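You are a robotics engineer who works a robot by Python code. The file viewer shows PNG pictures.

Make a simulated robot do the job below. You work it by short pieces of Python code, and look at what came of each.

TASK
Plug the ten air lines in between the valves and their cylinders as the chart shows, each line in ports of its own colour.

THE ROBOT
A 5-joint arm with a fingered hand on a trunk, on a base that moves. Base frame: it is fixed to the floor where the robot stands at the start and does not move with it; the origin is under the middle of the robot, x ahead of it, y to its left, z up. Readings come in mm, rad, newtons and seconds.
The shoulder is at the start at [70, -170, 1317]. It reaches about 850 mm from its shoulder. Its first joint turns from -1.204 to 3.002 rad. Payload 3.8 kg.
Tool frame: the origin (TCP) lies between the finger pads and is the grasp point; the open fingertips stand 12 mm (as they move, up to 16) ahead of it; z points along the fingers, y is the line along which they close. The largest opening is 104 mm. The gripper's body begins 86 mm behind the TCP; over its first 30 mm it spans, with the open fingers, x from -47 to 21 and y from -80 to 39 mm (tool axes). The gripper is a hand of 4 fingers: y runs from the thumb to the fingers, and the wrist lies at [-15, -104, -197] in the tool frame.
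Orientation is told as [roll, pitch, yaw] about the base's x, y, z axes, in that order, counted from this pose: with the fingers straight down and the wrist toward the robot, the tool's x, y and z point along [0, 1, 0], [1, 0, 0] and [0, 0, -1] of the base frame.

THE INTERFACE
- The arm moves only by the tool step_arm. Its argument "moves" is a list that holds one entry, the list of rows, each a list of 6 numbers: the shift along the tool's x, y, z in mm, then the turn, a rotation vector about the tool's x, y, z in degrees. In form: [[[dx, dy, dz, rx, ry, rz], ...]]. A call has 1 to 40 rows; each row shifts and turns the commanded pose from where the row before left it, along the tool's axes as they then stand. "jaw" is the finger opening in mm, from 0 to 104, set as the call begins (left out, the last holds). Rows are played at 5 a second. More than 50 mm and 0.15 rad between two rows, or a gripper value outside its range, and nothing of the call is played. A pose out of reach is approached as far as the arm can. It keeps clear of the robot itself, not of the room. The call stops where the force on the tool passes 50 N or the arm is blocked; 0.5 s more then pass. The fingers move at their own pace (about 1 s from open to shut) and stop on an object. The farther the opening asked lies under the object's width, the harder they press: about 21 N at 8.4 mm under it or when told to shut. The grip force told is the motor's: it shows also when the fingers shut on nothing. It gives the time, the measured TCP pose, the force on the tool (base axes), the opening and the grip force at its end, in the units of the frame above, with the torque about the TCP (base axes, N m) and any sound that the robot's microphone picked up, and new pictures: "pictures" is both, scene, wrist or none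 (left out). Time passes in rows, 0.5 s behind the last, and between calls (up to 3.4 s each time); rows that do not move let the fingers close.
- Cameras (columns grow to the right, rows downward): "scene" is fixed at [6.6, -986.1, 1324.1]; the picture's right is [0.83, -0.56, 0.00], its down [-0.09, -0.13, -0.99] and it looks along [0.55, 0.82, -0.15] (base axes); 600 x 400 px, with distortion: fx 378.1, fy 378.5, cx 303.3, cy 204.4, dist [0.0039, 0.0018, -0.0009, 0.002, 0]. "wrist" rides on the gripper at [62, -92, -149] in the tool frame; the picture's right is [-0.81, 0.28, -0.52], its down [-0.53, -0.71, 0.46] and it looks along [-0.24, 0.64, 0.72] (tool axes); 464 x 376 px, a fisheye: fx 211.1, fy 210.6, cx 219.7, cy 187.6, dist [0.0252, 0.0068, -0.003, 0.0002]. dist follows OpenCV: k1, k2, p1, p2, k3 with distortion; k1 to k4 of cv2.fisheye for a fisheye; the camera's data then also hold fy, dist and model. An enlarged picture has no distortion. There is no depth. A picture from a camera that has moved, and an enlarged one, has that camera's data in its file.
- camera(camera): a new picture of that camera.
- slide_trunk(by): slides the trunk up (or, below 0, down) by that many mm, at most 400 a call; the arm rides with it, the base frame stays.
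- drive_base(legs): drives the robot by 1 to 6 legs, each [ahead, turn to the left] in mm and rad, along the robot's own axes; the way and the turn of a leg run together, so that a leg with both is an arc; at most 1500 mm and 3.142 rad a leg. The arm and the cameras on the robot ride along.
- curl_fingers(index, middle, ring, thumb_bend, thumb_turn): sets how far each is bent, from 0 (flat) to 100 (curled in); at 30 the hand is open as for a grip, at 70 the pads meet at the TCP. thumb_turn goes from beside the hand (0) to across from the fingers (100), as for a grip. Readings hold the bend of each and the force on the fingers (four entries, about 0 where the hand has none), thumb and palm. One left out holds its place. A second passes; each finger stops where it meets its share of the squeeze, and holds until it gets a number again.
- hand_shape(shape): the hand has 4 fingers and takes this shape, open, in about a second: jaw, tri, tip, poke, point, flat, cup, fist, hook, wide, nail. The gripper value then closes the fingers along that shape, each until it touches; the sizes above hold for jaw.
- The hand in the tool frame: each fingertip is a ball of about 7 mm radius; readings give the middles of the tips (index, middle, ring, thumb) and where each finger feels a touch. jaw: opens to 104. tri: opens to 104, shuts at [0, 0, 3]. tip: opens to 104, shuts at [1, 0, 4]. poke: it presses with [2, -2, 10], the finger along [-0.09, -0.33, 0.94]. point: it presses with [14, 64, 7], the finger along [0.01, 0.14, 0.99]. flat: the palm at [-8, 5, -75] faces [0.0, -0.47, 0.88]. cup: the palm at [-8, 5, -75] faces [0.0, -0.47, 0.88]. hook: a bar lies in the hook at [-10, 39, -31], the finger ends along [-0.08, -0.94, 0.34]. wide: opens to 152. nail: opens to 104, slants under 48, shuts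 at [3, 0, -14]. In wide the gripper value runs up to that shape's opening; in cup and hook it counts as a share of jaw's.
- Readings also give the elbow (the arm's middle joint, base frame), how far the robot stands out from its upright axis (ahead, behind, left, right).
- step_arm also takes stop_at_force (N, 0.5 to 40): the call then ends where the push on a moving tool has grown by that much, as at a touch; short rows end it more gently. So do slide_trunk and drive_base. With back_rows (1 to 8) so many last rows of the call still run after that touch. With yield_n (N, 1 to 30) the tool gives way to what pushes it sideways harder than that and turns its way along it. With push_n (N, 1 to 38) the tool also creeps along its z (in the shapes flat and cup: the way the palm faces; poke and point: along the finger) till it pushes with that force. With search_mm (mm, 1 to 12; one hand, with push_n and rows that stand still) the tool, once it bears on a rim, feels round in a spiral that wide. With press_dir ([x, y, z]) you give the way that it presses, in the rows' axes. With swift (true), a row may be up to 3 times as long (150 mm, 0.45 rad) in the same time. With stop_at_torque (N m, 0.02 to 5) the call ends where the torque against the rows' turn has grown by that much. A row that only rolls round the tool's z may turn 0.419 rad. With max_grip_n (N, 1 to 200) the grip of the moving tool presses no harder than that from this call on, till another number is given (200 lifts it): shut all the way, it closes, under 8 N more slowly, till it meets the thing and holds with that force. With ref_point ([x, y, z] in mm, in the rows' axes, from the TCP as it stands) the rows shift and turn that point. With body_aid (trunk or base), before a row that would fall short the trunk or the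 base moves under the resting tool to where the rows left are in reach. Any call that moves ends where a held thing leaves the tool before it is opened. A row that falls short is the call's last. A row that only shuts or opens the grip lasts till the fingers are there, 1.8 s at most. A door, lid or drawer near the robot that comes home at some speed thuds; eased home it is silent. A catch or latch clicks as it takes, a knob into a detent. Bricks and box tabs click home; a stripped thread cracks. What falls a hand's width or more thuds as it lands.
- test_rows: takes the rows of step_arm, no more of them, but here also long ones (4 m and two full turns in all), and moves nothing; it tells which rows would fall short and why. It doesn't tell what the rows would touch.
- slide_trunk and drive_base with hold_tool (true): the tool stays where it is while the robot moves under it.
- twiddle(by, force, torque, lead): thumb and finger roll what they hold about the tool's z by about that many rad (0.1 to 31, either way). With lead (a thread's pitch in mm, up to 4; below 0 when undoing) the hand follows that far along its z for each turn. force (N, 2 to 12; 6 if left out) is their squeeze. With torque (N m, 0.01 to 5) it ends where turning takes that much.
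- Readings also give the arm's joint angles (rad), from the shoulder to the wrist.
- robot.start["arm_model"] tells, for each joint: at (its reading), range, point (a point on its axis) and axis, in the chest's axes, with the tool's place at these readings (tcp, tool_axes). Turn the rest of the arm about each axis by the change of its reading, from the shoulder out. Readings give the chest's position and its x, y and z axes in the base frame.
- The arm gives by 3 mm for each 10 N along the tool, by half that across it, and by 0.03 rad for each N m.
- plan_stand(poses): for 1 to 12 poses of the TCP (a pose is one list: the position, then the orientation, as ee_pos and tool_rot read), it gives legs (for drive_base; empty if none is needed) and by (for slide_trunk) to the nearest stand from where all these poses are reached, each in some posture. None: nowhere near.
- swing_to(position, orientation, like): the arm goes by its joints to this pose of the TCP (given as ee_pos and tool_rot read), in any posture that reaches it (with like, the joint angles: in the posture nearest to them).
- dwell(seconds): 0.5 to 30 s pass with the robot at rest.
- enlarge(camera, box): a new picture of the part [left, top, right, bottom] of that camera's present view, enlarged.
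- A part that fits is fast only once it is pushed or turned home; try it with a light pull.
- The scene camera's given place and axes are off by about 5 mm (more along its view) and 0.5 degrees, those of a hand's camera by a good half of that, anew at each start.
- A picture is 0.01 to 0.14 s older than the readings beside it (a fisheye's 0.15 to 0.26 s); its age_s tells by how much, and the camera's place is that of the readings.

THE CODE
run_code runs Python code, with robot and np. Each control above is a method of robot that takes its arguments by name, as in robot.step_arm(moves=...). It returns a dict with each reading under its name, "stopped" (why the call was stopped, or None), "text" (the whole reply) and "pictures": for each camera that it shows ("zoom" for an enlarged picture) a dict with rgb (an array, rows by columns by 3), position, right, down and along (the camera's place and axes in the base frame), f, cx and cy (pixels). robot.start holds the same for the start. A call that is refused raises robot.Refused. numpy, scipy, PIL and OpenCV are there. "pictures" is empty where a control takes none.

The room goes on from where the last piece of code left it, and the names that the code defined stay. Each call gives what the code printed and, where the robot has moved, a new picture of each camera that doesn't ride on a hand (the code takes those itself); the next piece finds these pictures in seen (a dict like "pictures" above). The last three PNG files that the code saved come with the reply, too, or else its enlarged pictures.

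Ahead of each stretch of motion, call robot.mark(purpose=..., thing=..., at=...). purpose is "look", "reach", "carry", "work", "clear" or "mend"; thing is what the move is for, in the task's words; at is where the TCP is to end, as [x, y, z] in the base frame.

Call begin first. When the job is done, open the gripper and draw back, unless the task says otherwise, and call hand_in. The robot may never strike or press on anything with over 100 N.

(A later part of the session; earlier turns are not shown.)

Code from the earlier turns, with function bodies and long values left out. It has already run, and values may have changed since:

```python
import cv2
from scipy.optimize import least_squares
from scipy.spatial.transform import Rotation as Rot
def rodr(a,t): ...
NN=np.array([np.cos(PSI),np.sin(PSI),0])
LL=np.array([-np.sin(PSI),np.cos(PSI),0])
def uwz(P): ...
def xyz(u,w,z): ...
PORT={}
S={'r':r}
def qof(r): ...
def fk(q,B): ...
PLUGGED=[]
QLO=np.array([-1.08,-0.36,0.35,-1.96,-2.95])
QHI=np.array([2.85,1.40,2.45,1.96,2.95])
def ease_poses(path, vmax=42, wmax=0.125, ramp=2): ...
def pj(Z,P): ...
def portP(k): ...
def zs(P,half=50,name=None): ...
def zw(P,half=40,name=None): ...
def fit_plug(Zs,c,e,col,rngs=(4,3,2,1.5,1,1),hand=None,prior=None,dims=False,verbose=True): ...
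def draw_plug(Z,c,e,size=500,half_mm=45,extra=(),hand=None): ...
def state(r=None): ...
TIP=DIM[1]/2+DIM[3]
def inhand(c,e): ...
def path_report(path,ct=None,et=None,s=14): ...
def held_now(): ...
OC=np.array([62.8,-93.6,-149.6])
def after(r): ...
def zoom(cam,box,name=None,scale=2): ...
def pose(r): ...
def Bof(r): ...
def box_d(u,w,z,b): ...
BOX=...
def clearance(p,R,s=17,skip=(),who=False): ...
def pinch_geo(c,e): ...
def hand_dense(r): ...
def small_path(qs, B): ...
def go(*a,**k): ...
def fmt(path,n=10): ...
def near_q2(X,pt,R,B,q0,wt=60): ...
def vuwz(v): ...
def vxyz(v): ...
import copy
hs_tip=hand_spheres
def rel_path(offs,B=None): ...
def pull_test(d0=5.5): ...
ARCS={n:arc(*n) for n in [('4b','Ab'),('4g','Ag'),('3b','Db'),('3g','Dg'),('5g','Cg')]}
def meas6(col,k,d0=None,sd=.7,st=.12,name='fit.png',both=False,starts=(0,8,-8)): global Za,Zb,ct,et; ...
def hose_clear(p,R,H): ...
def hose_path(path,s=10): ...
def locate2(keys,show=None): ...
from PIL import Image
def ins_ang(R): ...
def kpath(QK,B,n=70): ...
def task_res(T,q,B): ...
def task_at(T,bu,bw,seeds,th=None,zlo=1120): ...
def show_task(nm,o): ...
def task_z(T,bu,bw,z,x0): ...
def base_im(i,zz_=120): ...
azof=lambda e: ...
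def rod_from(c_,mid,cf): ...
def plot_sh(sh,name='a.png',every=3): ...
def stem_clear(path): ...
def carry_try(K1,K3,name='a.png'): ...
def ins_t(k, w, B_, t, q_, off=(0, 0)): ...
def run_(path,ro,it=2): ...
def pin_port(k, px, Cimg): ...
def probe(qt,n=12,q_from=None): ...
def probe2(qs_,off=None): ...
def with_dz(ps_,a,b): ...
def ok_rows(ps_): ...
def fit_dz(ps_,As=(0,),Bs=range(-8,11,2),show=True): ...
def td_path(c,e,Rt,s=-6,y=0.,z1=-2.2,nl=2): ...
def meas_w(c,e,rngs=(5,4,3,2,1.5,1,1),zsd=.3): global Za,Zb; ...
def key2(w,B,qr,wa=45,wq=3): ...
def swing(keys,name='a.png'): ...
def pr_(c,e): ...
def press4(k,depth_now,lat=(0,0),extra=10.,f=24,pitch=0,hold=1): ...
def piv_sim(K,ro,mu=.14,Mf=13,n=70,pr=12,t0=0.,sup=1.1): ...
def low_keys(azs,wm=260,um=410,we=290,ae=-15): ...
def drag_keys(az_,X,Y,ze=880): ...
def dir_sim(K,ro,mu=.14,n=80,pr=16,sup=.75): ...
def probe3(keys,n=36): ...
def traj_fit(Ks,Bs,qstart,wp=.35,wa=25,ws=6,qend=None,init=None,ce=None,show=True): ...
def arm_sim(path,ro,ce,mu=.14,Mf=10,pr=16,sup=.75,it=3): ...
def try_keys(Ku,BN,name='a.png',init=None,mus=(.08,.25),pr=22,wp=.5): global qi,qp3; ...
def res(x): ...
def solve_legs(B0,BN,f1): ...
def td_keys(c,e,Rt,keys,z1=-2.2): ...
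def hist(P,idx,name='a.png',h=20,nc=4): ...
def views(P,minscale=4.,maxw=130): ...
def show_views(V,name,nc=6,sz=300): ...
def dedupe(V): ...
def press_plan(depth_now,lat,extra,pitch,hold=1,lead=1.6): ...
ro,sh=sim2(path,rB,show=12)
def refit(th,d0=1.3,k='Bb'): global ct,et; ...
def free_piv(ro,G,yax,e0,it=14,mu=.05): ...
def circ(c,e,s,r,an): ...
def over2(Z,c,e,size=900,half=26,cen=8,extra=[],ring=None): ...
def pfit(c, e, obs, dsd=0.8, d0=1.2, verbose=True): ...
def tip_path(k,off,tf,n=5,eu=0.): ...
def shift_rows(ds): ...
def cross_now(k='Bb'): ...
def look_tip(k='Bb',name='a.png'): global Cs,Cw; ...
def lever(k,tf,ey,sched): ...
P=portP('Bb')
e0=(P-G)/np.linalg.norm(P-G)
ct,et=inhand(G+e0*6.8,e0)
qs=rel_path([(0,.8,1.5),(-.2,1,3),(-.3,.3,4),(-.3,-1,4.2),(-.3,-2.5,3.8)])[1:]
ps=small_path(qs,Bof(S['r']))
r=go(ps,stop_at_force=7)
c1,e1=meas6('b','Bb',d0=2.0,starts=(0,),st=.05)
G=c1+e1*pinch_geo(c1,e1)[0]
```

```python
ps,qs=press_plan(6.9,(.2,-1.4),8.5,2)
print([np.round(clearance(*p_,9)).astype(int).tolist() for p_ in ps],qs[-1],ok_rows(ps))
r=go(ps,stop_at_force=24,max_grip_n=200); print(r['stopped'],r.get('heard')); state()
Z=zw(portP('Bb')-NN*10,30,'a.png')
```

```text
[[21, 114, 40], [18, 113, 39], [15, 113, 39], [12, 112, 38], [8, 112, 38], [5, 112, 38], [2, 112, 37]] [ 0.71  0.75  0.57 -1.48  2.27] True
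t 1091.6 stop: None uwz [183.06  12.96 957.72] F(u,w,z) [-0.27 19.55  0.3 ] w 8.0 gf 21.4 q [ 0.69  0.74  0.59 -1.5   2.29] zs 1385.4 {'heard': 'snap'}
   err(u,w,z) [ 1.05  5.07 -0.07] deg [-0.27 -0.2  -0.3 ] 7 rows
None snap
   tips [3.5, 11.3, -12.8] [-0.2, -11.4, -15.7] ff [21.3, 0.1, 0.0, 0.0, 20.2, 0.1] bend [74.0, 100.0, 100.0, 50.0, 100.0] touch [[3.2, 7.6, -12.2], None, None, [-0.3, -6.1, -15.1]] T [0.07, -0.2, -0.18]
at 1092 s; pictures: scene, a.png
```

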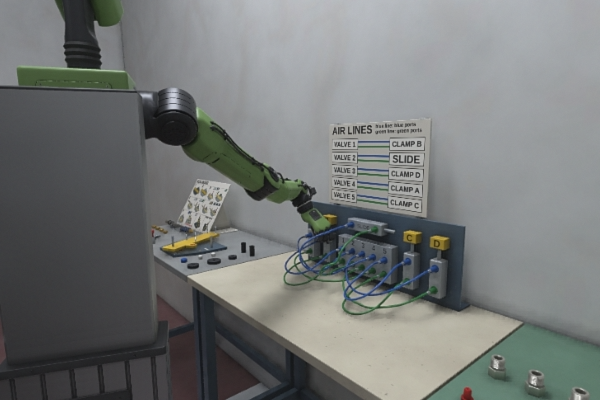

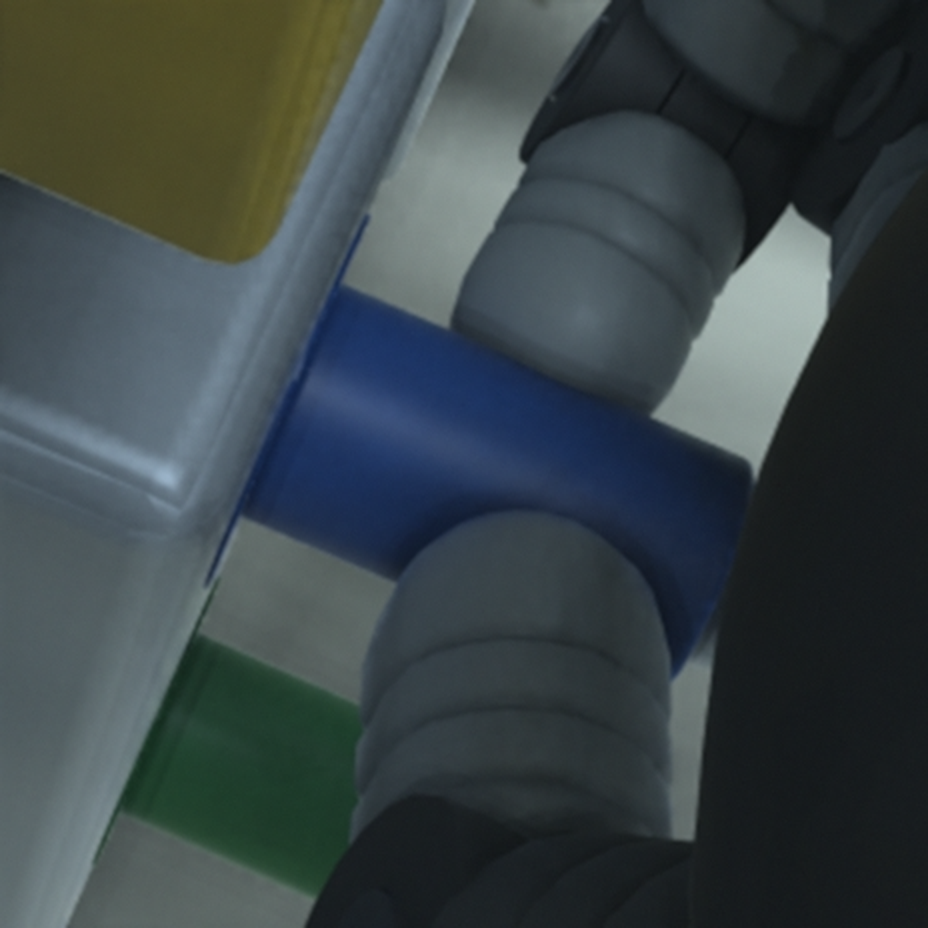

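```python
r=pull_test(4.5); print(r['stopped'],r.get('heard'))
Z=zw(portP('Bb')-NN*10,30,'a.png'); Z=zoom('scene',[275,215,455,335],'b.png',scale=2.5)
```

```text
t 1092.6 stop: None uwz [182.31  15.3  958.27] F(u,w,z) [ 0.46 -7.7  -2.  ] w 7.7 gf 21.0 q [ 0.64  0.74  0.69 -1.56  2.31] zs 1386.6 {}
   err(u,w,z) [ -0.16 -11.89   0.53] deg [0.43 0.04 0.35] 3 rows
   tips [3.5, 11.3, -12.8] [1.8, -12.1, -15.6] ff [19.0, 0.0, 0.0, 0.0, 19.4, 0.0] bend [74.0, 100.0, 100.0, 50.0, 100.0] touch [[3.7, 6.9, -11.6], None, None, [1.6, -6.7, -14.6]] T [-0.01, 0.08, 0.01]
   locate [] corr(u,w,z) [ 0.42 -1.22  1.79] res None read- [-0.1  0.4  0.3] fk- [1.3 0.1 1.5]
None None
at 1093 s; pictures: scene, a.png, b.png
```

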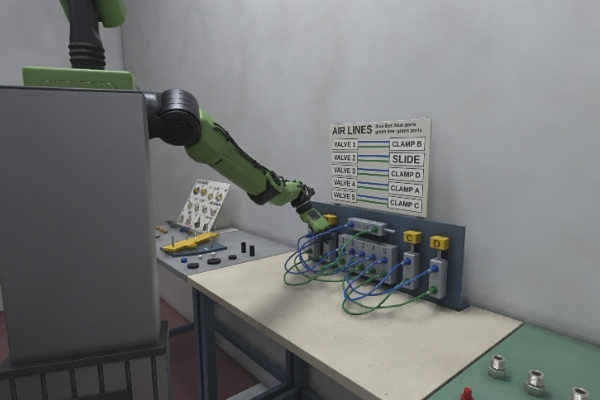

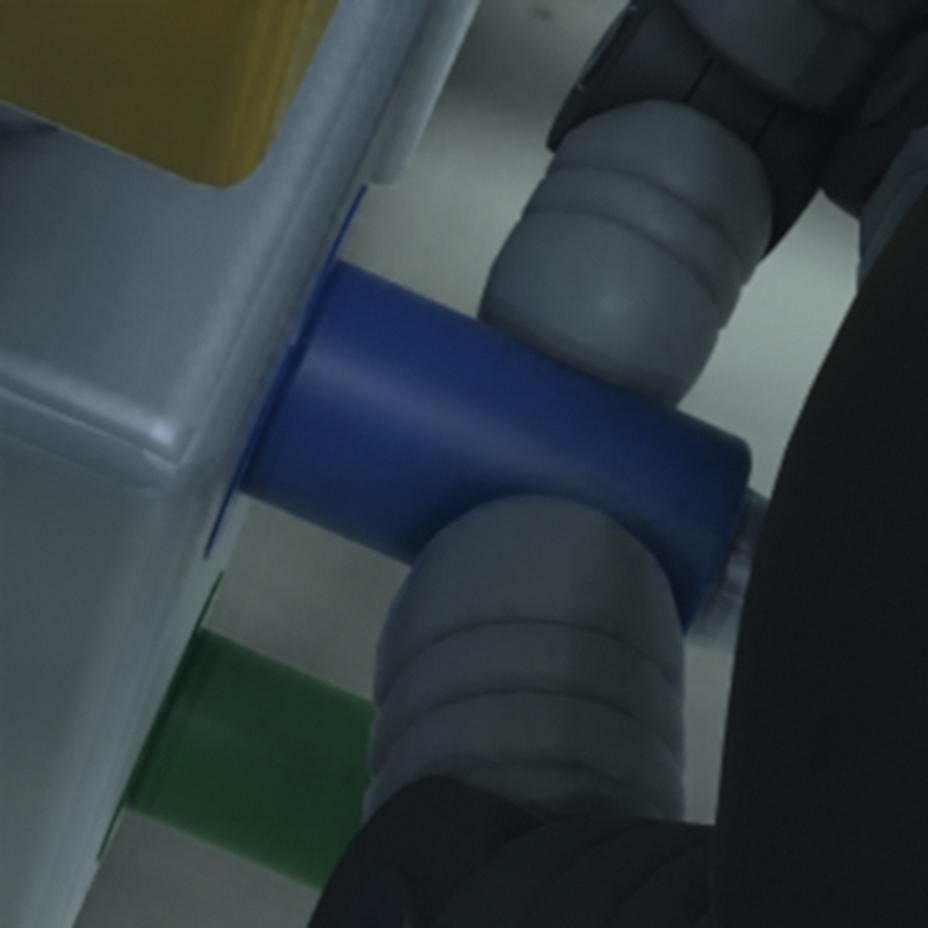

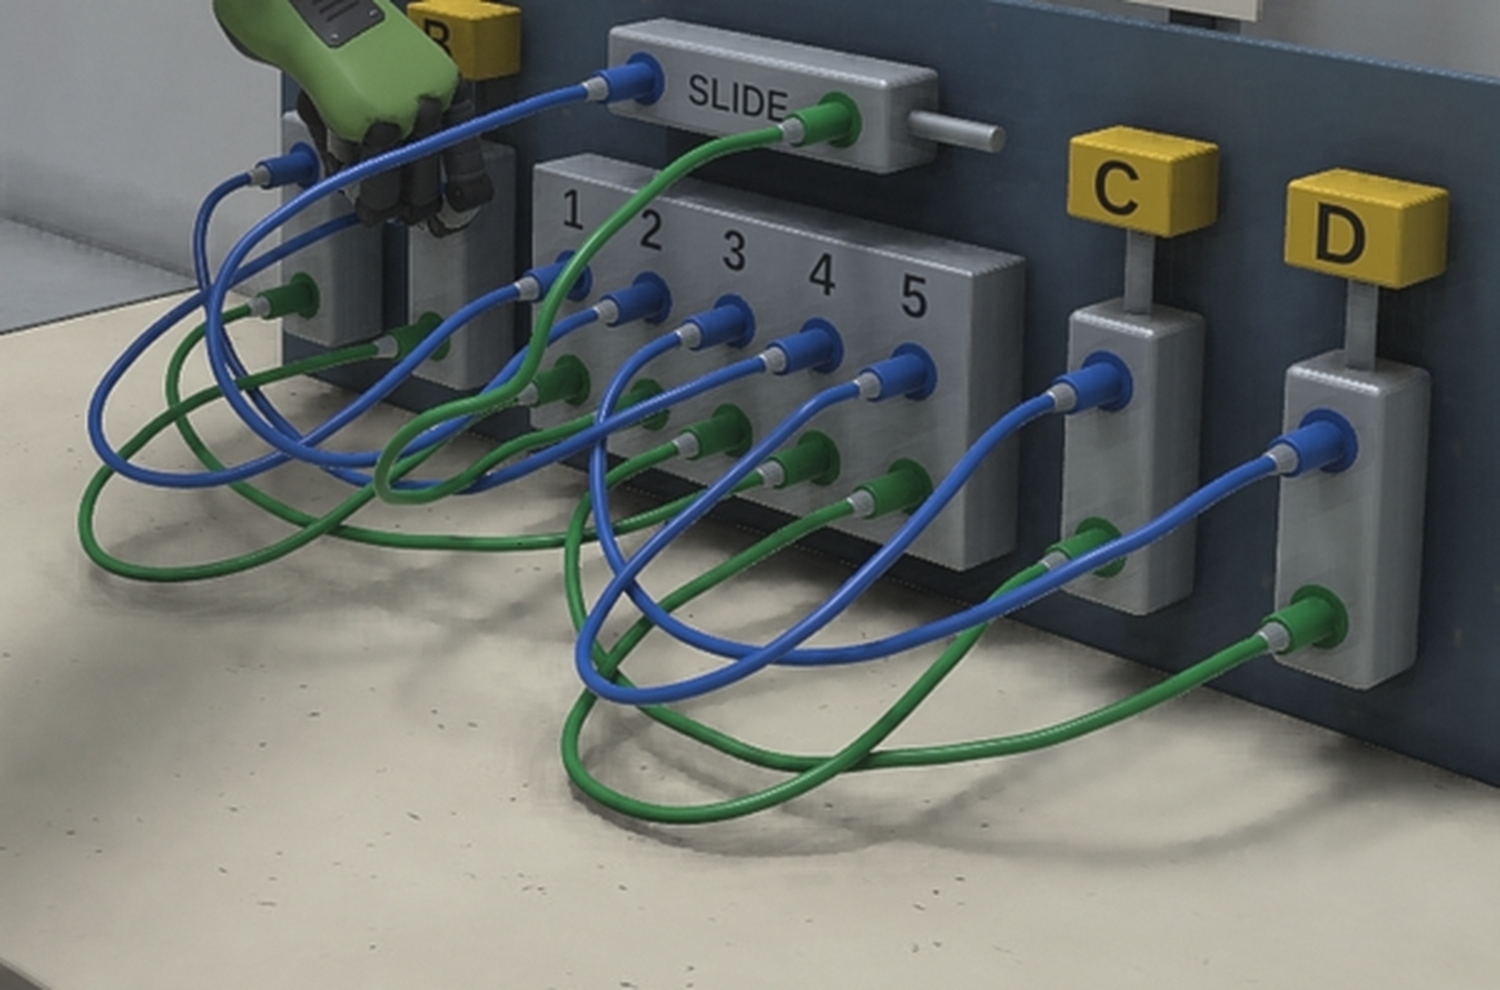

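```python
PLUGGED.append('Bb')
def depth_scene(k,show=False):
    P=portP(k); Z=zs(P-NN*15,16); c0=P-NN*13.; 
    pr=lambda c,e: np.r_[np.cross(e,NN)/.004,(c-c0)@LL/.15,(c-c0)[2]/1.]
    c_,e_=fit_plug([Z],c0,NN,k[1],prior=pr,rngs=(3,2,1.5,1,1),verbose=False,hand=hand_dense(S['r']))
    return uwz(c_)[1]-12.8,uwz(c_)[2]-PORT[k][1],draw_plug(Z,c_,e_,size=300,half_mm=32)
ims=[];out={}
for k in ['Ab','Ag','Bg','1b','1g','2b','2g','3b','3g','4b','4g','5b','5g','Cb','Cg','Db','Dg','Sb','Sg']:
    try:
        g,dz,im=depth_scene(k); out[k]=(round(g,1),round(dz,1)); cv2.putText(im,k,(5,22),0,.7,(255,255,0),2); ims.append(im)
    except Exception as ex: print(k,ex)
print(out)
while len(ims)%5: ims.append(np.zeros((300,300,3),np.uint8))
Image.fromarray(np.vstack([np.hstack(ims[j:j+5]) for j in range(0,len(ims),5)])).save('a.png')
roB=copy.deepcopy(ro); roB.mu=.05; uB=uwz(portP('Bb'))
for f in np.linspace(0,1,8): roB.step0(np.array([uB[0],46-33*f,uB[2]]),np.array([0,-1.,0]),it=25)
for _ in range(6): roB.step0(np.array([uB[0],13,uB[2]]),np.array([0,-1.,0]),it=25)
ARCS[('1b','Bb')]=roB.x.copy()
Z=zoom('scene',[275,215,410,305]); im=cv2.resize(Z['rgb'],None,fx=2.5,fy=2.5,interpolation=cv2.INTER_CUBIC)
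for n_,x in ARCS.items():
    for p_ in x: uv=pj(Z,xyz(*p_))*2.5; cv2.circle(im,(int(uv[0]),int(uv[1])),3,(255,0,0) if n_[0][1]=='b' else (255,255,0),-1)
Image.fromarray(im).save('b.png')
```

```text
{'Ab': (np.float64(-1.2), np.float64(-0.9)), 'Ag': (np.float64(-0.8), np.float64(-0.7)), 'Bg': (np.float64(0.3), np.float64(0.3)), '1b': (np.float64(-0.3), np.float64(-0.3)), '1g': (np.float64(-0.2), np.float64(-0.4)), '2b': (np.float64(-0.6), np.float64(-0.6)), '2g': (np.float64(1.4), np.float64(-0.6)), '3b': (np.float64(-0.5), np.float64(-0.6)), '3g': (np.float64(-0.1), np.float64(-0.2)), '4b': (np.float64(0.9), np.float64(-0.2)), '4g': (np.float64(0.3), np.float64(-0.2)), '5b': (np.float64(0.0), np.float64(-0.0)), '5g': (np.float64(1.6), np.float64(0.0)), 'Cb': (np.float64(-0.1), np.float64(-0.3)), 'Cg': (np.float64(-0.8), np.float64(-0.3)), 'Db': (np.float64(0.7), np.float64(-0.2)), 'Dg': (np.float64(0.4), np.float64(-0.1)), 'Sb': (np.float64(0.6), np.float64(-0.3)), 'Sg': (np.float64(0.0), np.float64(-0.2))}
at 1093 s; pictures: a.png, b.png
```

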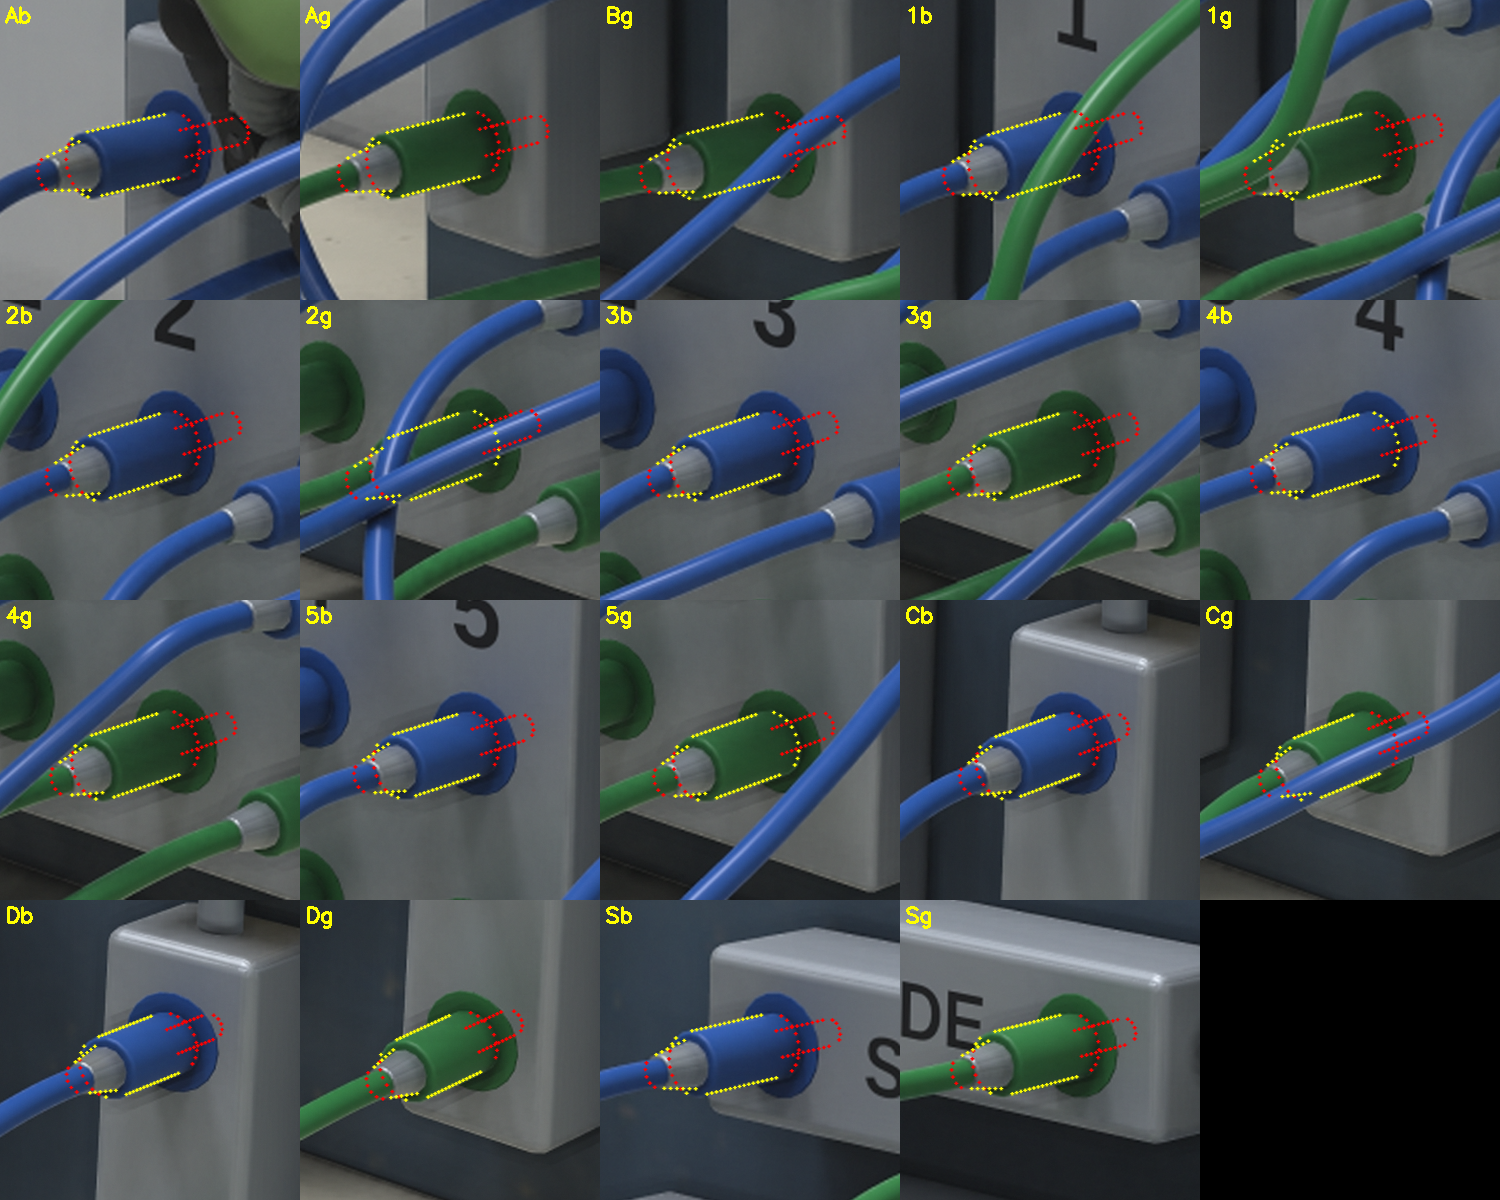

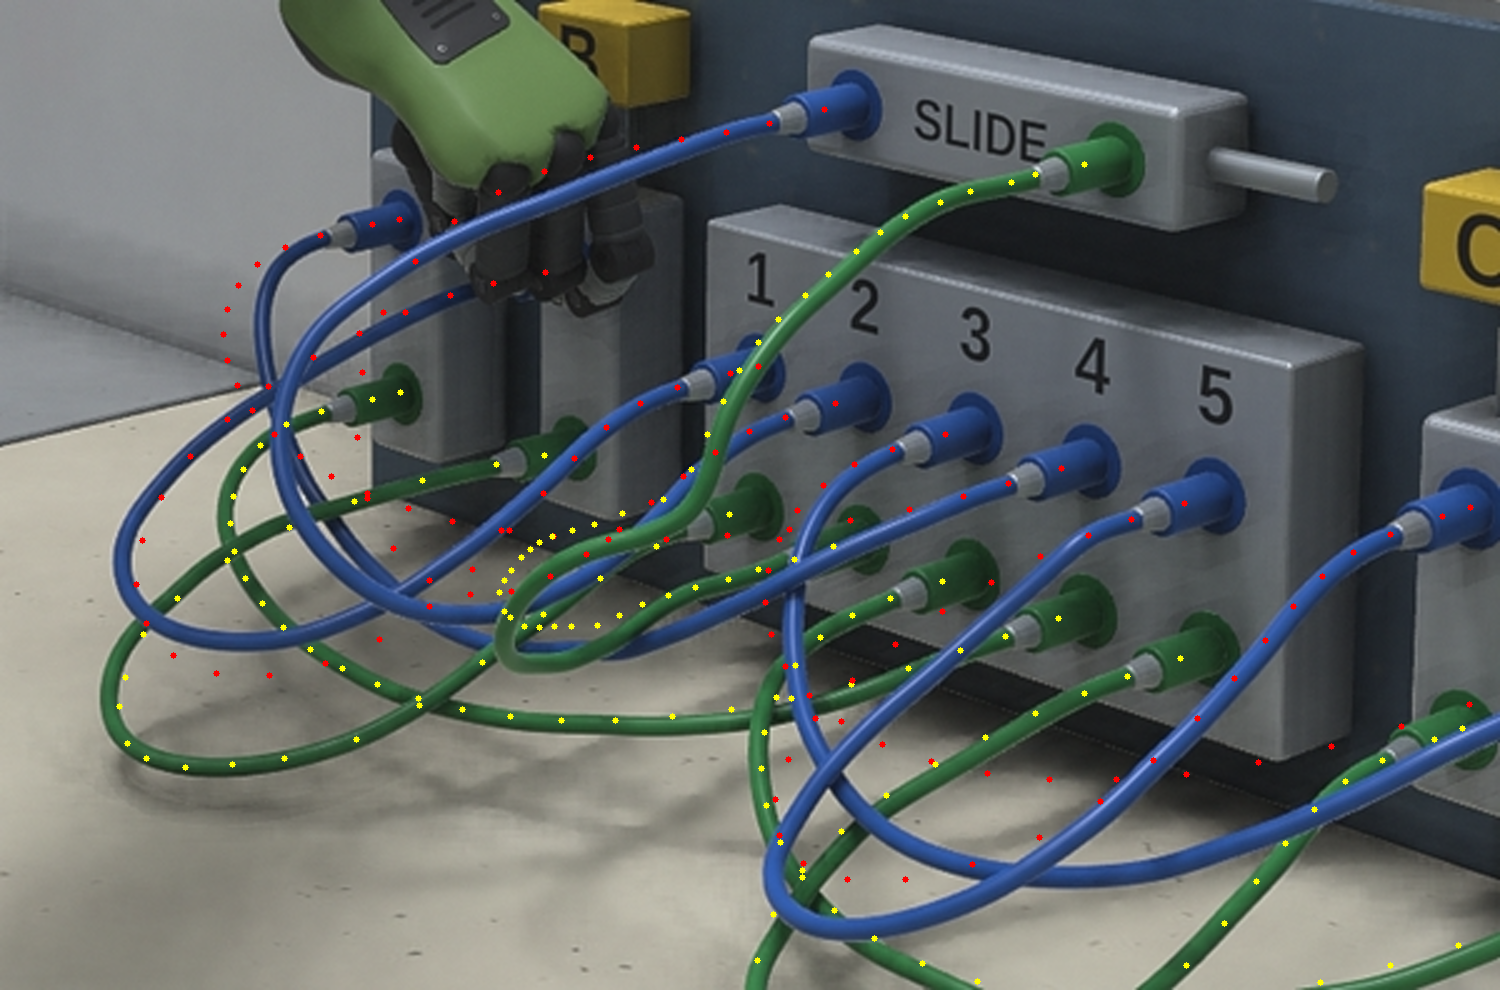

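```python
print(QLO,QHI); print(np.round(hs_tip(10)).astype(int).tolist())
FD=np.array([0,.88,.47]); FD/=np.linalg.norm(FD); ND=np.array([0,FD[2],-FD[1]]); FT=np.array([14,106,-32.])
def fang(R):
    f=vuwz(R@FD); pal=vuwz(-(R@ND)); al=np.degrees(np.arcsin(-f[2])); be=np.degrees(np.arctan2(-f[0],-f[1])); up=np.array([0,0,1.])-f*f[2]; up/=np.linalg.norm(up); lf=np.array([1.,0,0]); lf=lf-f*(lf@f)-up*(lf@up); lf/=np.linalg.norm(lf)
    return np.array([al,be,np.degrees(np.arctan2(pal@lf,pal@up))])
def solve_f(X,tgt,B,free=(),seeds=None,wt=(1,1,.4)):
    best=[]
    for q0 in seeds or [[.3,.5,1.,-1.2,2.8],[.3,.5,1.,-1.2,-2.8],[0,.8,1.8,-1.2,2.8],[0,.8,1.8,-1.2,-2.8],[.5,.2,.6,-1.5,-2.5],[.5,.2,.6,-1.5,2.5]]:
        def unp(x):
            B_=B.copy()
            for i,j in enumerate(free): B_[j]+=x[5+i]*(1 if j!=2 else 1/300)
            return x[:5],B_
        def res(x): q,B_=unp(x); p,R=fk(q,B_); d=(fang(R)-tgt+180)%360-180; return np.r_[(p+R@FT-X)*2,d*wt,x[5:]*.02]
        lo=np.r_[QLO+.04,[-400]*len(free)]; lo[1]=-.1; lo[3]=-1.9; hi=np.r_[QHI-.04,[400]*len(free)]
        s=least_squares(res,np.r_[q0,np.zeros(len(free))],bounds=(lo,hi),x_scale=[.01]*5+[3]*len(free)); best.append((s.cost,)+unp(s.x))
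    return sorted(best,key=lambda t:t[0])
B=Bof(S['r']); X2=xyz(54,34,914.4)
for free in ((),(3,),(2,3),(0,1,2,3)):
    for tgt in ((30,15,0),(45,15,20),(70,45,60)):
        c_,q_,B_=solve_f(X2,np.array(tgt),B,free)[0]; p,R=fk(q_,B_); print(free,tgt,round(c_),q_,np.round(fang(R)),np.round(uwz(np.r_[B_[:2],0])[:2]),round(np.degrees(B_[2])),round(B_[3]),np.round(uwz(p+R@FT)))
```

```text
[-1.08 -0.36  0.35 -1.96 -2.95] [2.85 1.4  2.45 1.96 2.95]
[[0, 11, 4, 7], [1, 18, -12, 8], [3, 24, -24, 8], [5, 28, -36, 9], [9, 31, -58, 10], [12, 29, -80, 11], [0, -11, 3, 8], [0, -21, -18, 10], [1, -30, -35, 10], [3, -37, -52, 12], [3, -45, -80, 18], [-9, -4, -47, 7], [-11, 4, -31, 8], [-12, 19, -32, 8], [-14, 32, -33, 9], [-25, -7, -55, 7], [-27, 1, -39, 8], [-30, 15, -39, 8], [-33, 28, -39, 9], [-35, 29, -60, 10], [-36, 28, -85, 11], [-30, 0, -92, 17], [-30, -30, -105, 17], [5, 0, -92, 17], [-13, -40, -112, 34], [-15, -70, -152, 36], [-15, -104, -197, 48], [65, -100, -158, 20], [38, -92, -160, 14]]
() (30, 15, 0) 365 [-0.28  1.05  1.49 -1.28 -1.2 ] [ 56.  11. -15.] [ 36. 792.] 73 1385 [ 53.  34. 915.]
() (45, 15, 20) 75 [-0.38  1.09  1.54 -1.06 -1.66] [57. 15. 23.] [ 36. 792.] 73 1385 [ 54.  34. 915.]
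() (70, 45, 60) 76 [ 0.06  0.89  1.25 -1.32 -2.08] [60. 48. 46.] [ 36. 792.] 73 1385 [ 54.  34. 914.]
(3,) (30, 15, 0) 49 [-0.41  1.36  1.84 -1.76 -1.01] [ 37.  18. -12.] [ 36. 792.] 73 1223 [ 54.  34. 914.]
(3,) (45, 15, 20) 4 [-0.57  1.36  1.78 -1.36 -1.33] [46. 16. 18.] [ 36. 792.] 73 1292 [ 54.  34. 914.]
(3,) (70, 45, 60) 6 [ 0.36  0.68  0.39 -0.54 -2.45] [69. 45. 59.] [ 36. 792.] 73 1551 [ 54.  34. 914.]
(2, 3) (30, 15, 0) 3 [-1.04  1.36  1.64 -1.65 -0.5 ] [30. 16. -2.] [ 36. 792.] 91 1316 [ 54.  34. 914.]
(2, 3) (45, 15, 20) 3 [-1.04  1.36  1.56 -1.25 -0.79] [46. 16. 18.] [ 36. 792.] 89 1374 [ 54.  34. 914.]
(2, 3) (70, 45, 60) 2 [ 0.41  0.58  1.12 -1.15 -2.7 ] [70. 45. 59.] [ 36. 792.] 57 1413 [ 54.  34. 914.]
(0, 1, 2, 3) (30, 15, 0) 3 [-1.04  1.36  1.61 -1.63 -0.51] [30. 15. -1.] [ 27. 799.] 92 1316 [ 54.  34. 914.]
(0, 1, 2, 3) (45, 15, 20) 2 [-0.81  1.36  1.57 -1.25 -1.07] [45. 15. 19.] [  2. 811.] 85 1344 [ 54.  34. 914.]
(0, 1, 2, 3) (70, 45, 60) 1 [ 0.43  0.61  1.09 -1.17 -2.66] [70. 45. 60.] [ -4. 796.] 61 1405 [ 54.  34. 914.]
at 1093 s; pictures: none, as the robot has not moved
```

```python
def hs_point(FT_=None):
    T=FT if FT_ is None else FT_; Mc=np.array([12,31,-76.]); H=hs_tip(10)
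    idx=[np.r_[T+(Mc-T)*f,r_] for f,r_ in ((0,7),(.12,7.2),(.24,7.8),(.38,7.8),(.52,8.6),(.66,8.6),(.82,9.2),(1,11))]
    th=[(3,-16,-15,7.8),(3,-38,-21,8.6),(3,-44,-38,9.5),(3,-49,-55,12),(3,-45,-80,18)]
    extra=[(-13,31,-55,9.5),(-13,30,-80,11),(-12,10,-100,20),(10,8,-100,17),(-32,8,-103,17)]
    return np.vstack([idx,th,H[11:],extra])
def clr_point(p,R,skip=('2g',),H=None):
    H=hs_point() if H is None else H; C=np.array([uwz(x) for x in p+H[:,:3]@R.T]); u,w,z=C.T; rad=H[:,3]; wall=np.min([box_d(u,w,z,b) for b in BOX],0)-rad; out={'wall':(int(wall.min()),int(wall.argmin()))}
    for k in PLUGGED:
        if k in skip: continue
        uu,zz=PORT[k]; d=np.minimum(np.sqrt((u-uu)**2+(z-zz)**2+np.maximum(w-26,0)**2)-7,np.sqrt((u-uu)**2+(z-zz)**2+np.maximum(w-37,0)**2)-4)-rad
        if d.min()<18: out[k]=(int(d.min()),int(d.argmin()))
    out.update({k:v for k,v in hose_clear(p,R,H).items() if v[0]<14}); return out
for free,tgt in (((),(57,15,20)),((),(57,22,25)),((),(57,28,10)),((3,),(45,15,20)),((3,),(45,22,10)),((3,),(50,22,20))):
    c_,q_,B_=solve_f(X2,np.array(tgt),B,free,seeds=[[-.38,1.09,1.54,-1.06,-1.66]])[0]; p,R=fk(q_,B_); print(np.round(fang(R)),q_,round(B_[3]),'cam',np.round(uwz(p+R@OC))); print('     ',clr_point(p,R))
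```

```text
[57. 15. 20.] [-0.37  1.08  1.53 -1.08 -1.63] 1385 cam [  37.  161. 1113.]
      {'wall': (21, 8), '2b': (11, 3), '1b': (15, 16), '2gSg': (1, 0, 34), '2bSb': (4, 4, 57)}
[57. 22. 25.] [-0.27  1.03  1.49 -1.15 -1.75] 1385 cam [  52.  158. 1116.]
      {'wall': (21, 8), '2b': (12, 3), '1b': (13, 16), '2gSg': (1, 0, 34), '2bSb': (7, 4, 57)}
[59. 27. 11.] [-0.11  0.97  1.39 -1.31 -1.61] 1385 cam [  64.  162. 1114.]
      {'wall': (7, 8), '2b': (12, 3), 'Sb': (8, 8), '1b': (16, 16), '2gSg': (1, 0, 34), '2bSb': (9, 4, 52), '1bBb': (12, 5, 60)}
[46. 16. 18.] [-0.57  1.36  1.78 -1.36 -1.33] 1292 cam [  49.  197. 1086.]
      {'wall': (26, 0), '2b': (17, 3), '1b': (15, 16), '2gSg': (1, 0, 34), '2bSb': (8, 4, 63), '1bBb': (11, 5, 72)}
[45. 22. 10.] [-0.37  1.26  1.76 -1.54 -1.39] 1269 cam [  69.  204. 1078.]
      {'wall': (27, 0), '1b': (16, 16), '2gSg': (1, 0, 34), '2bSb': (11, 4, 63), '1bBb': (6, 5, 72)}
[50. 22. 20.] [-0.36  1.18  1.68 -1.37 -1.56] 1313 cam [  62.  184. 1097.]
      {'wall': (27, 0), '2b': (16, 3), '1b': (14, 16), '2gSg': (1, 0, 34), '2bSb': (10, 4, 57), '1bBb': (9, 5, 72)}
at 1093 s; pictures: none, as the robot has not moved
```

```python
tg2=np.array([57,22,25]); q2g=solve_f(X2,tg2,B,(),seeds=[[-.27,1.03,1.49,-1.15,-1.75]])[0][1]; R2=fk(q2g,B)[1]
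qpre=near_q2(X2-R2@FD*95+vxyz((8,0,0)),FT,R2,B,q2g,wt=60); print(qpre,np.round(fang(fk(qpre,B)[1])),np.round(uwz(fk(qpre,B)[0]+fk(qpre,B)[1]@FT)),clr_point(*fk(qpre,B)))
qs=rel_path([(0,2,9),(0,9,24),(3,35,50)])
qm=np.array([.05,.8,1.75,-1.55,1.2]); qm2=np.array([-.2,.9,1.9,-1.45,-.6]); 
for q_ in (qs[-1],qm,qm2,qpre): p,R=fk(q_,B); print(q_,np.round(uwz(p)),np.round(uwz(p+R@FT)))
kp=kpath(qs+[qm,qm2,qpre],B,200); i0=5; ps=kp[1:i0+1:2]+ease_poses(kp[i0:],vmax=42,wmax=.14); print(len(ps)); fmt(ps,20); path_report(ps,s=19); hose_path(ps,19)
print([ (i,{k:v for k,v in clr_point(*p_).items() if v[0]<14}) for i,p_ in enumerate(ps) if i>8 and i%3==0])
```

```text
[-0.31  1.12  1.84 -1.52 -1.71] [52. 24. 27.] [ 81.  81. 994.] {'wall': (74, 0)}
[ 0.53  0.76  1.05 -1.89  2.35] [ 185.   49. 1010.] [  77.   44. 1038.]
[ 0.05  0.8   1.75 -1.55  1.2 ] [ 244.  134. 1004.] [ 263.   35. 1054.]
[-0.2   0.9   1.9  -1.45 -0.6 ] [ 162.  133. 1019.] [247. 144. 947.]
[-0.31  1.12  1.84 -1.52 -1.71] [ 123.   60. 1095.] [ 81.  81. 994.]
42
    [[181, 16, 976], [181, 19, 986], [181, 46, 1017], [207, 57, 1033], [226, 69, 1035], [240, 84, 1033], [250, 102, 1030], [254, 120, 1025], [249, 136, 1018], [237, 147, 1011], [225, 154, 1007], [214, 158, 1005], [202, 159, 1006], [191, 158, 1009], [181, 154, 1013], [171, 148, 1019], [161, 139, 1027], [151, 127, 1038], [141, 112, 1053], [132, 94, 1072], [123, 77, 1091], [121, 74, 1095]]
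min clr wall 8 table 117 plugs 0
   hand-hose {'1bBb': (4, 0, 13, 0)}
[(9, {'wall': (0, 0)}), (12, {'wall': (1, 0)}), (15, {}), (18, {}), (21, {}), (24, {}), (27, {}), (30, {}), (33, {'4bAb': (8, 0, 131), '1bBb': (4, 0, 142)}), (36, {'4bAb': (9, 1, 144)}), (39, {})]
at 1093 s; pictures: none, as the robot has not moved
```

```python
print(ok_rows(ps[:38]))
robot.mark(purpose='clear',thing='blue air line at Clamp B',at=ps[4][0].tolist())
r=go([pose(S['r'])]*2+ps[:5],jaw=19); print(r['stopped'])
Zk=[zw(portP(k)-NN*8,22) for k in ('Bb','Ab')]
if r['stopped'] is None:
    B=Bof(S['r']); kp=kpath([qof(S['r']),qm,qm2,qpre],B,200); ps=ease_poses(kp,vmax=42,wmax=.14); print(len(ps),ok_rows(ps)); path_report(ps,s=19); hose_path(ps,19)
    robot.mark(purpose='mend',thing="green plug at valve 2, which stands 1.5 mm proud",at=fk(q2g,B)[0].tolist())
    r=go(ps); print(r['stopped'],qof(r)); state()
```

```text
True
t 1096.0 stop: None uwz [ 182.53   50.01 1000.81] F(u,w,z) [-0.18  0.22  0.5 ] w 18.6 gf 0.1 q [ 0.55  0.75  0.99 -1.86  2.34] zs 1386.3 {}
   err(u,w,z) [ 1.14  6.18 -2.54] deg [-0.02 -0.02  0.02] 7 rows
None
38 True
min clr wall 36 table 136 plugs 35
   hand-hose {}
t 1104.6 stop: None uwz [ 124.93   59.64 1094.8 ] F(u,w,z) [ 0.39 -0.14  0.8 ] w 18.6 gf 0.1 q [-0.3   1.12  1.83 -1.52 -1.71] zs 1386.3 {}
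   err(u,w,z) [ 1.12 -2.83  0.38] deg [-0.06  0.08 -0.08] 38 rows
None [-0.3   1.12  1.83 -1.52 -1.71]
   tips [3.1, 16.3, -13.3] [1.8, -16.3, -14.7] ff [0.0, 0.1, 0.0, 0.0, 0.1, 0.0] bend [72.0, 93.0, 95.0, 50.0, 100.0] touch None T [0.01, 0.02, -0.02]
at 1105 s; pictures: scene, 3340_zoom.png, 3341_zoom.png
```

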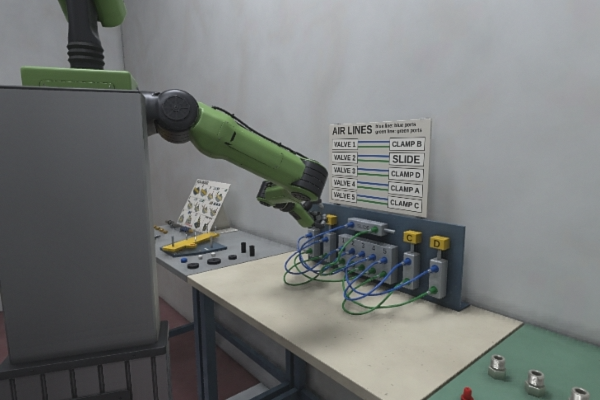

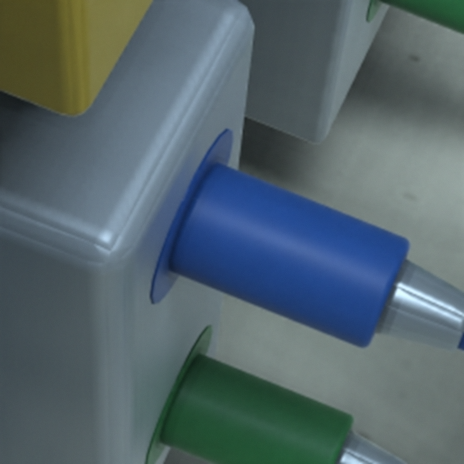

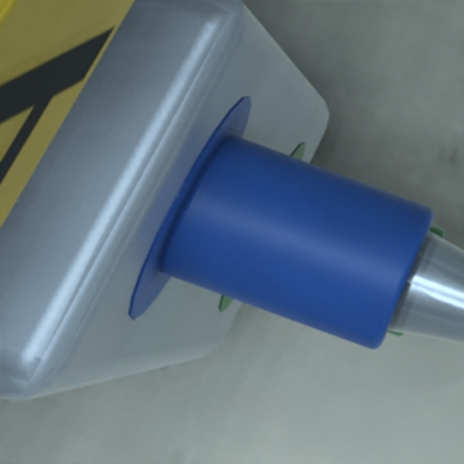

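```python
p,R=pose(S['r'])
print([np.round(uwz(p+R@np.array(x))).astype(int).tolist() for x in ((6,7,4),(6,35,10),(6,59,3),(10,85,-8),(14,106,-32))])
r=after(robot.curl_fingers(index=0,middle=100,ring=100)); state(); print(r['fingertips'],r['stopped'])
Z=zs(xyz(90,100,1040),45,'a.png'); Image.fromarray(r['W']['rgb']).resize((928,752),Image.LANCZOS).save('b.png')
```

```text
[[117, 55, 1090], [109, 46, 1064], [103, 51, 1040], [92, 60, 1015], [83, 82, 994]]
t 1105.9 stop: None uwz [ 124.75   59.61 1094.94] F(u,w,z) [ 0.24 -0.53 -0.3 ] w 45.5 gf 0.0 q [-0.3   1.12  1.83 -1.52 -1.71] zs 1386.3 {}
   B [75.252, -116.376, 1.281, 1384.069]
   tips [7.8, 42.0, -5.1] [1.8, -16.3, -14.7] ff [0.0, 0.0, 0.0, 0.1, 0.0, 0.0] bend [46.0, 100.0, 100.0, 51.0, 100.0] touch None T [-0.02, 0.02, 0.0]
[[7.8, 42.0, -5.1], [-9.8, -6.5, -57.0], [-24.7, -8.7, -62.2], [1.8, -16.3, -14.7]] None
at 1106 s; pictures: scene, a.png, b.png
```

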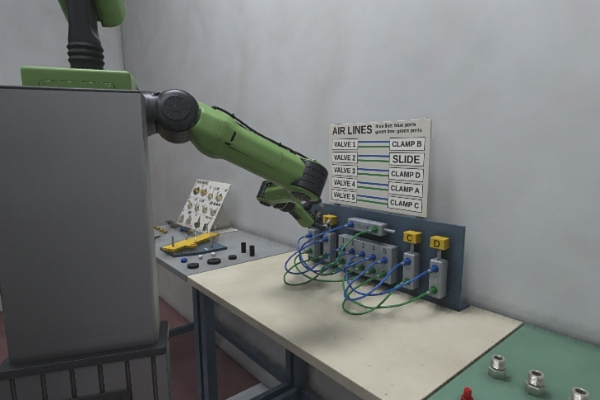

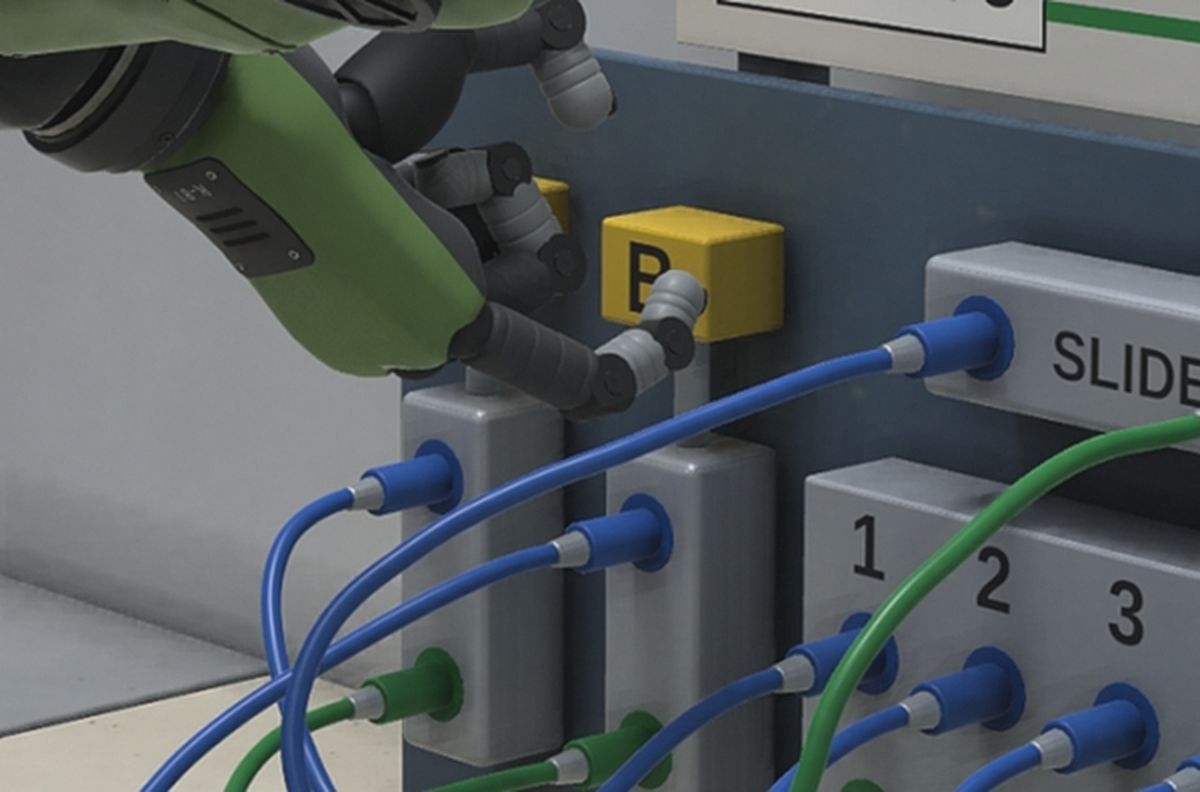

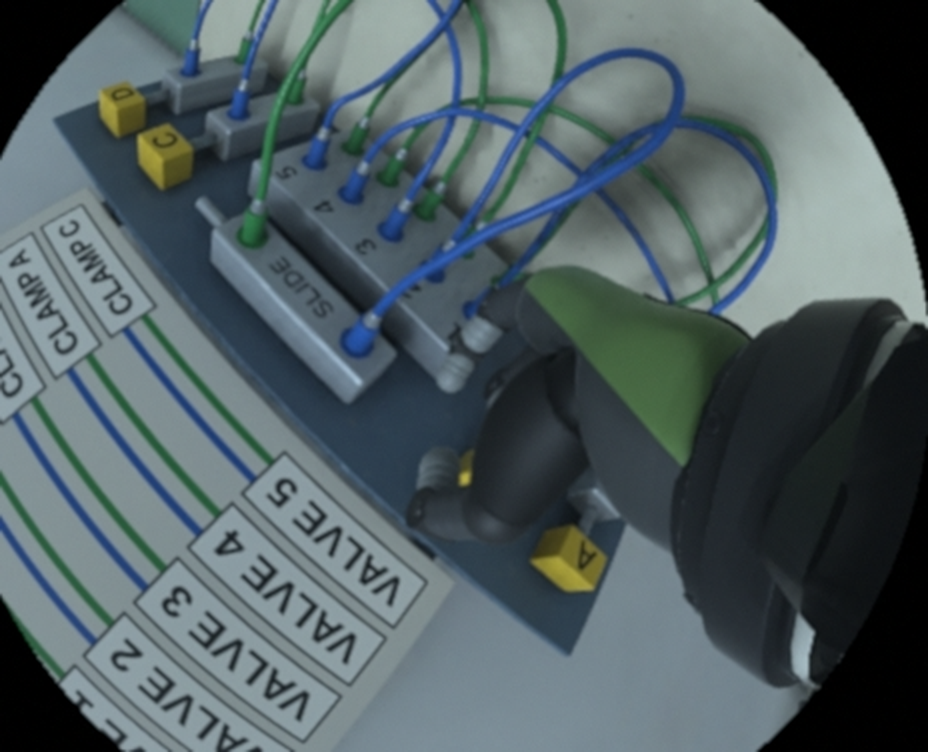

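```python
r=after(robot.dwell(seconds=1.5)); state(); print(r['fingertips'])
Z=zs(xyz(85,85,1010),30,'a.png')
```

```text
t 1107.4 stop: None uwz [ 124.76   59.62 1094.83] F(u,w,z) [0.42 0.16 0.2 ] w 85.7 gf 0.1 q [-0.3   1.12  1.83 -1.52 -1.71] zs 1386.3 {}
   B [75.241, -116.369, 1.281, 1383.954]
   tips [10.0, 82.7, -15.6] [1.8, -16.3, -14.7] ff [0.1, 0.1, 0.0, 0.1, 0.1, 0.0] bend [13.0, 100.0, 100.0, 52.0, 100.0] touch None T [0.01, -0.01, 0.01]
[[10.0, 82.7, -15.6], [-9.8, -6.5, -57.0], [-24.7, -8.7, -62.2], [1.8, -16.3, -14.7]]
at 1107 s; pictures: scene, a.png
```

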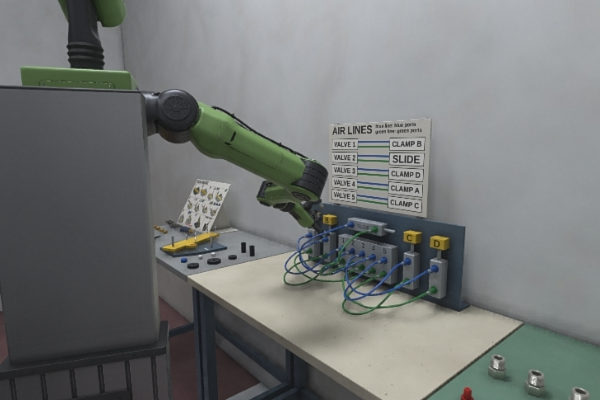

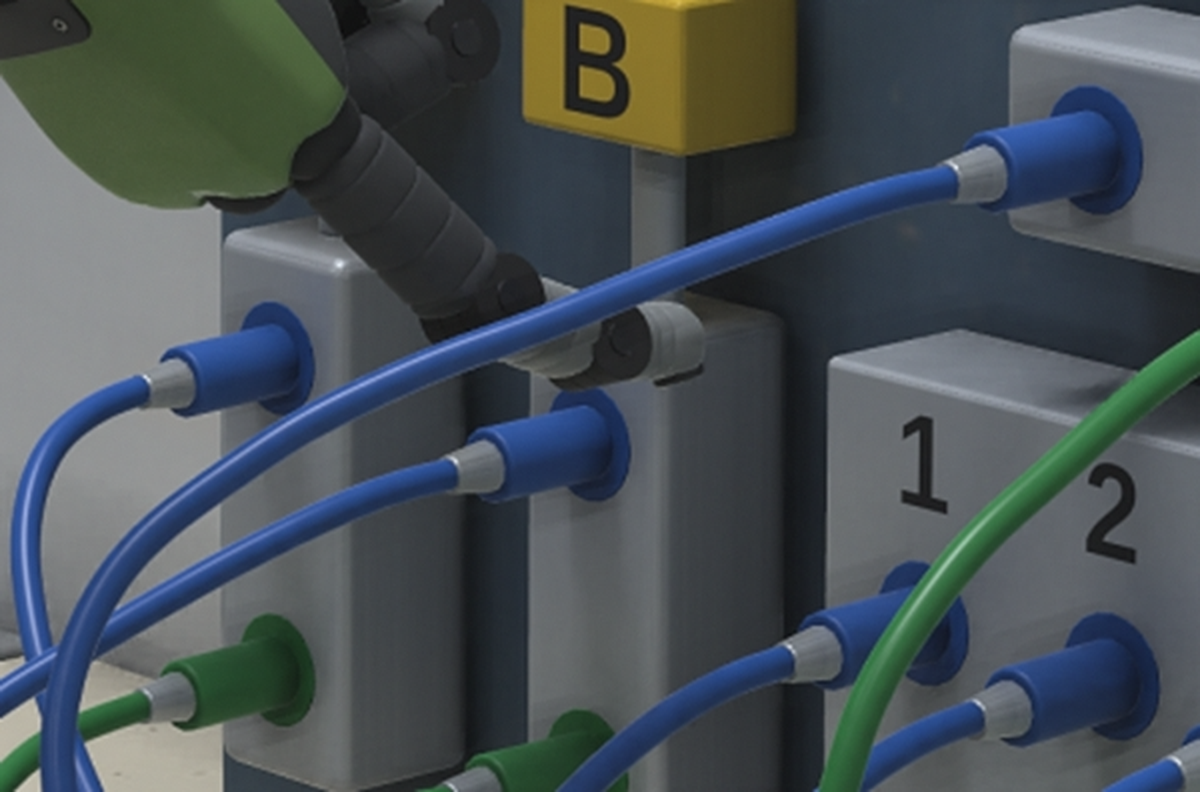

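```python
r=after(robot.dwell(seconds=1.0)); state(); print(r['fingertips'])
Z=zs(xyz(85,85,1010),30,'a.png')
```

```text
t 1108.4 stop: None uwz [ 124.76   59.62 1094.83] F(u,w,z) [ 0.3  -0.03 -0.2 ] w 97.2 gf 0.0 q [-0.3   1.12  1.83 -1.52 -1.71] zs 1386.3 {}
   B [75.244, -116.372, 1.281, 1383.957]
   tips [11.8, 95.1, -23.1] [1.8, -16.3, -14.7] ff [0.1, 0.0, 0.0, 0.1, 0.1, 0.1] bend [2.0, 100.0, 100.0, 50.0, 100.0] touch None T [0.01, -0.02, -0.01]
[[11.8, 95.1, -23.1], [-9.8, -6.5, -57.0], [-24.7, -8.7, -62.2], [1.8, -16.3, -14.7]]
at 1108 s; pictures: scene, a.png
```

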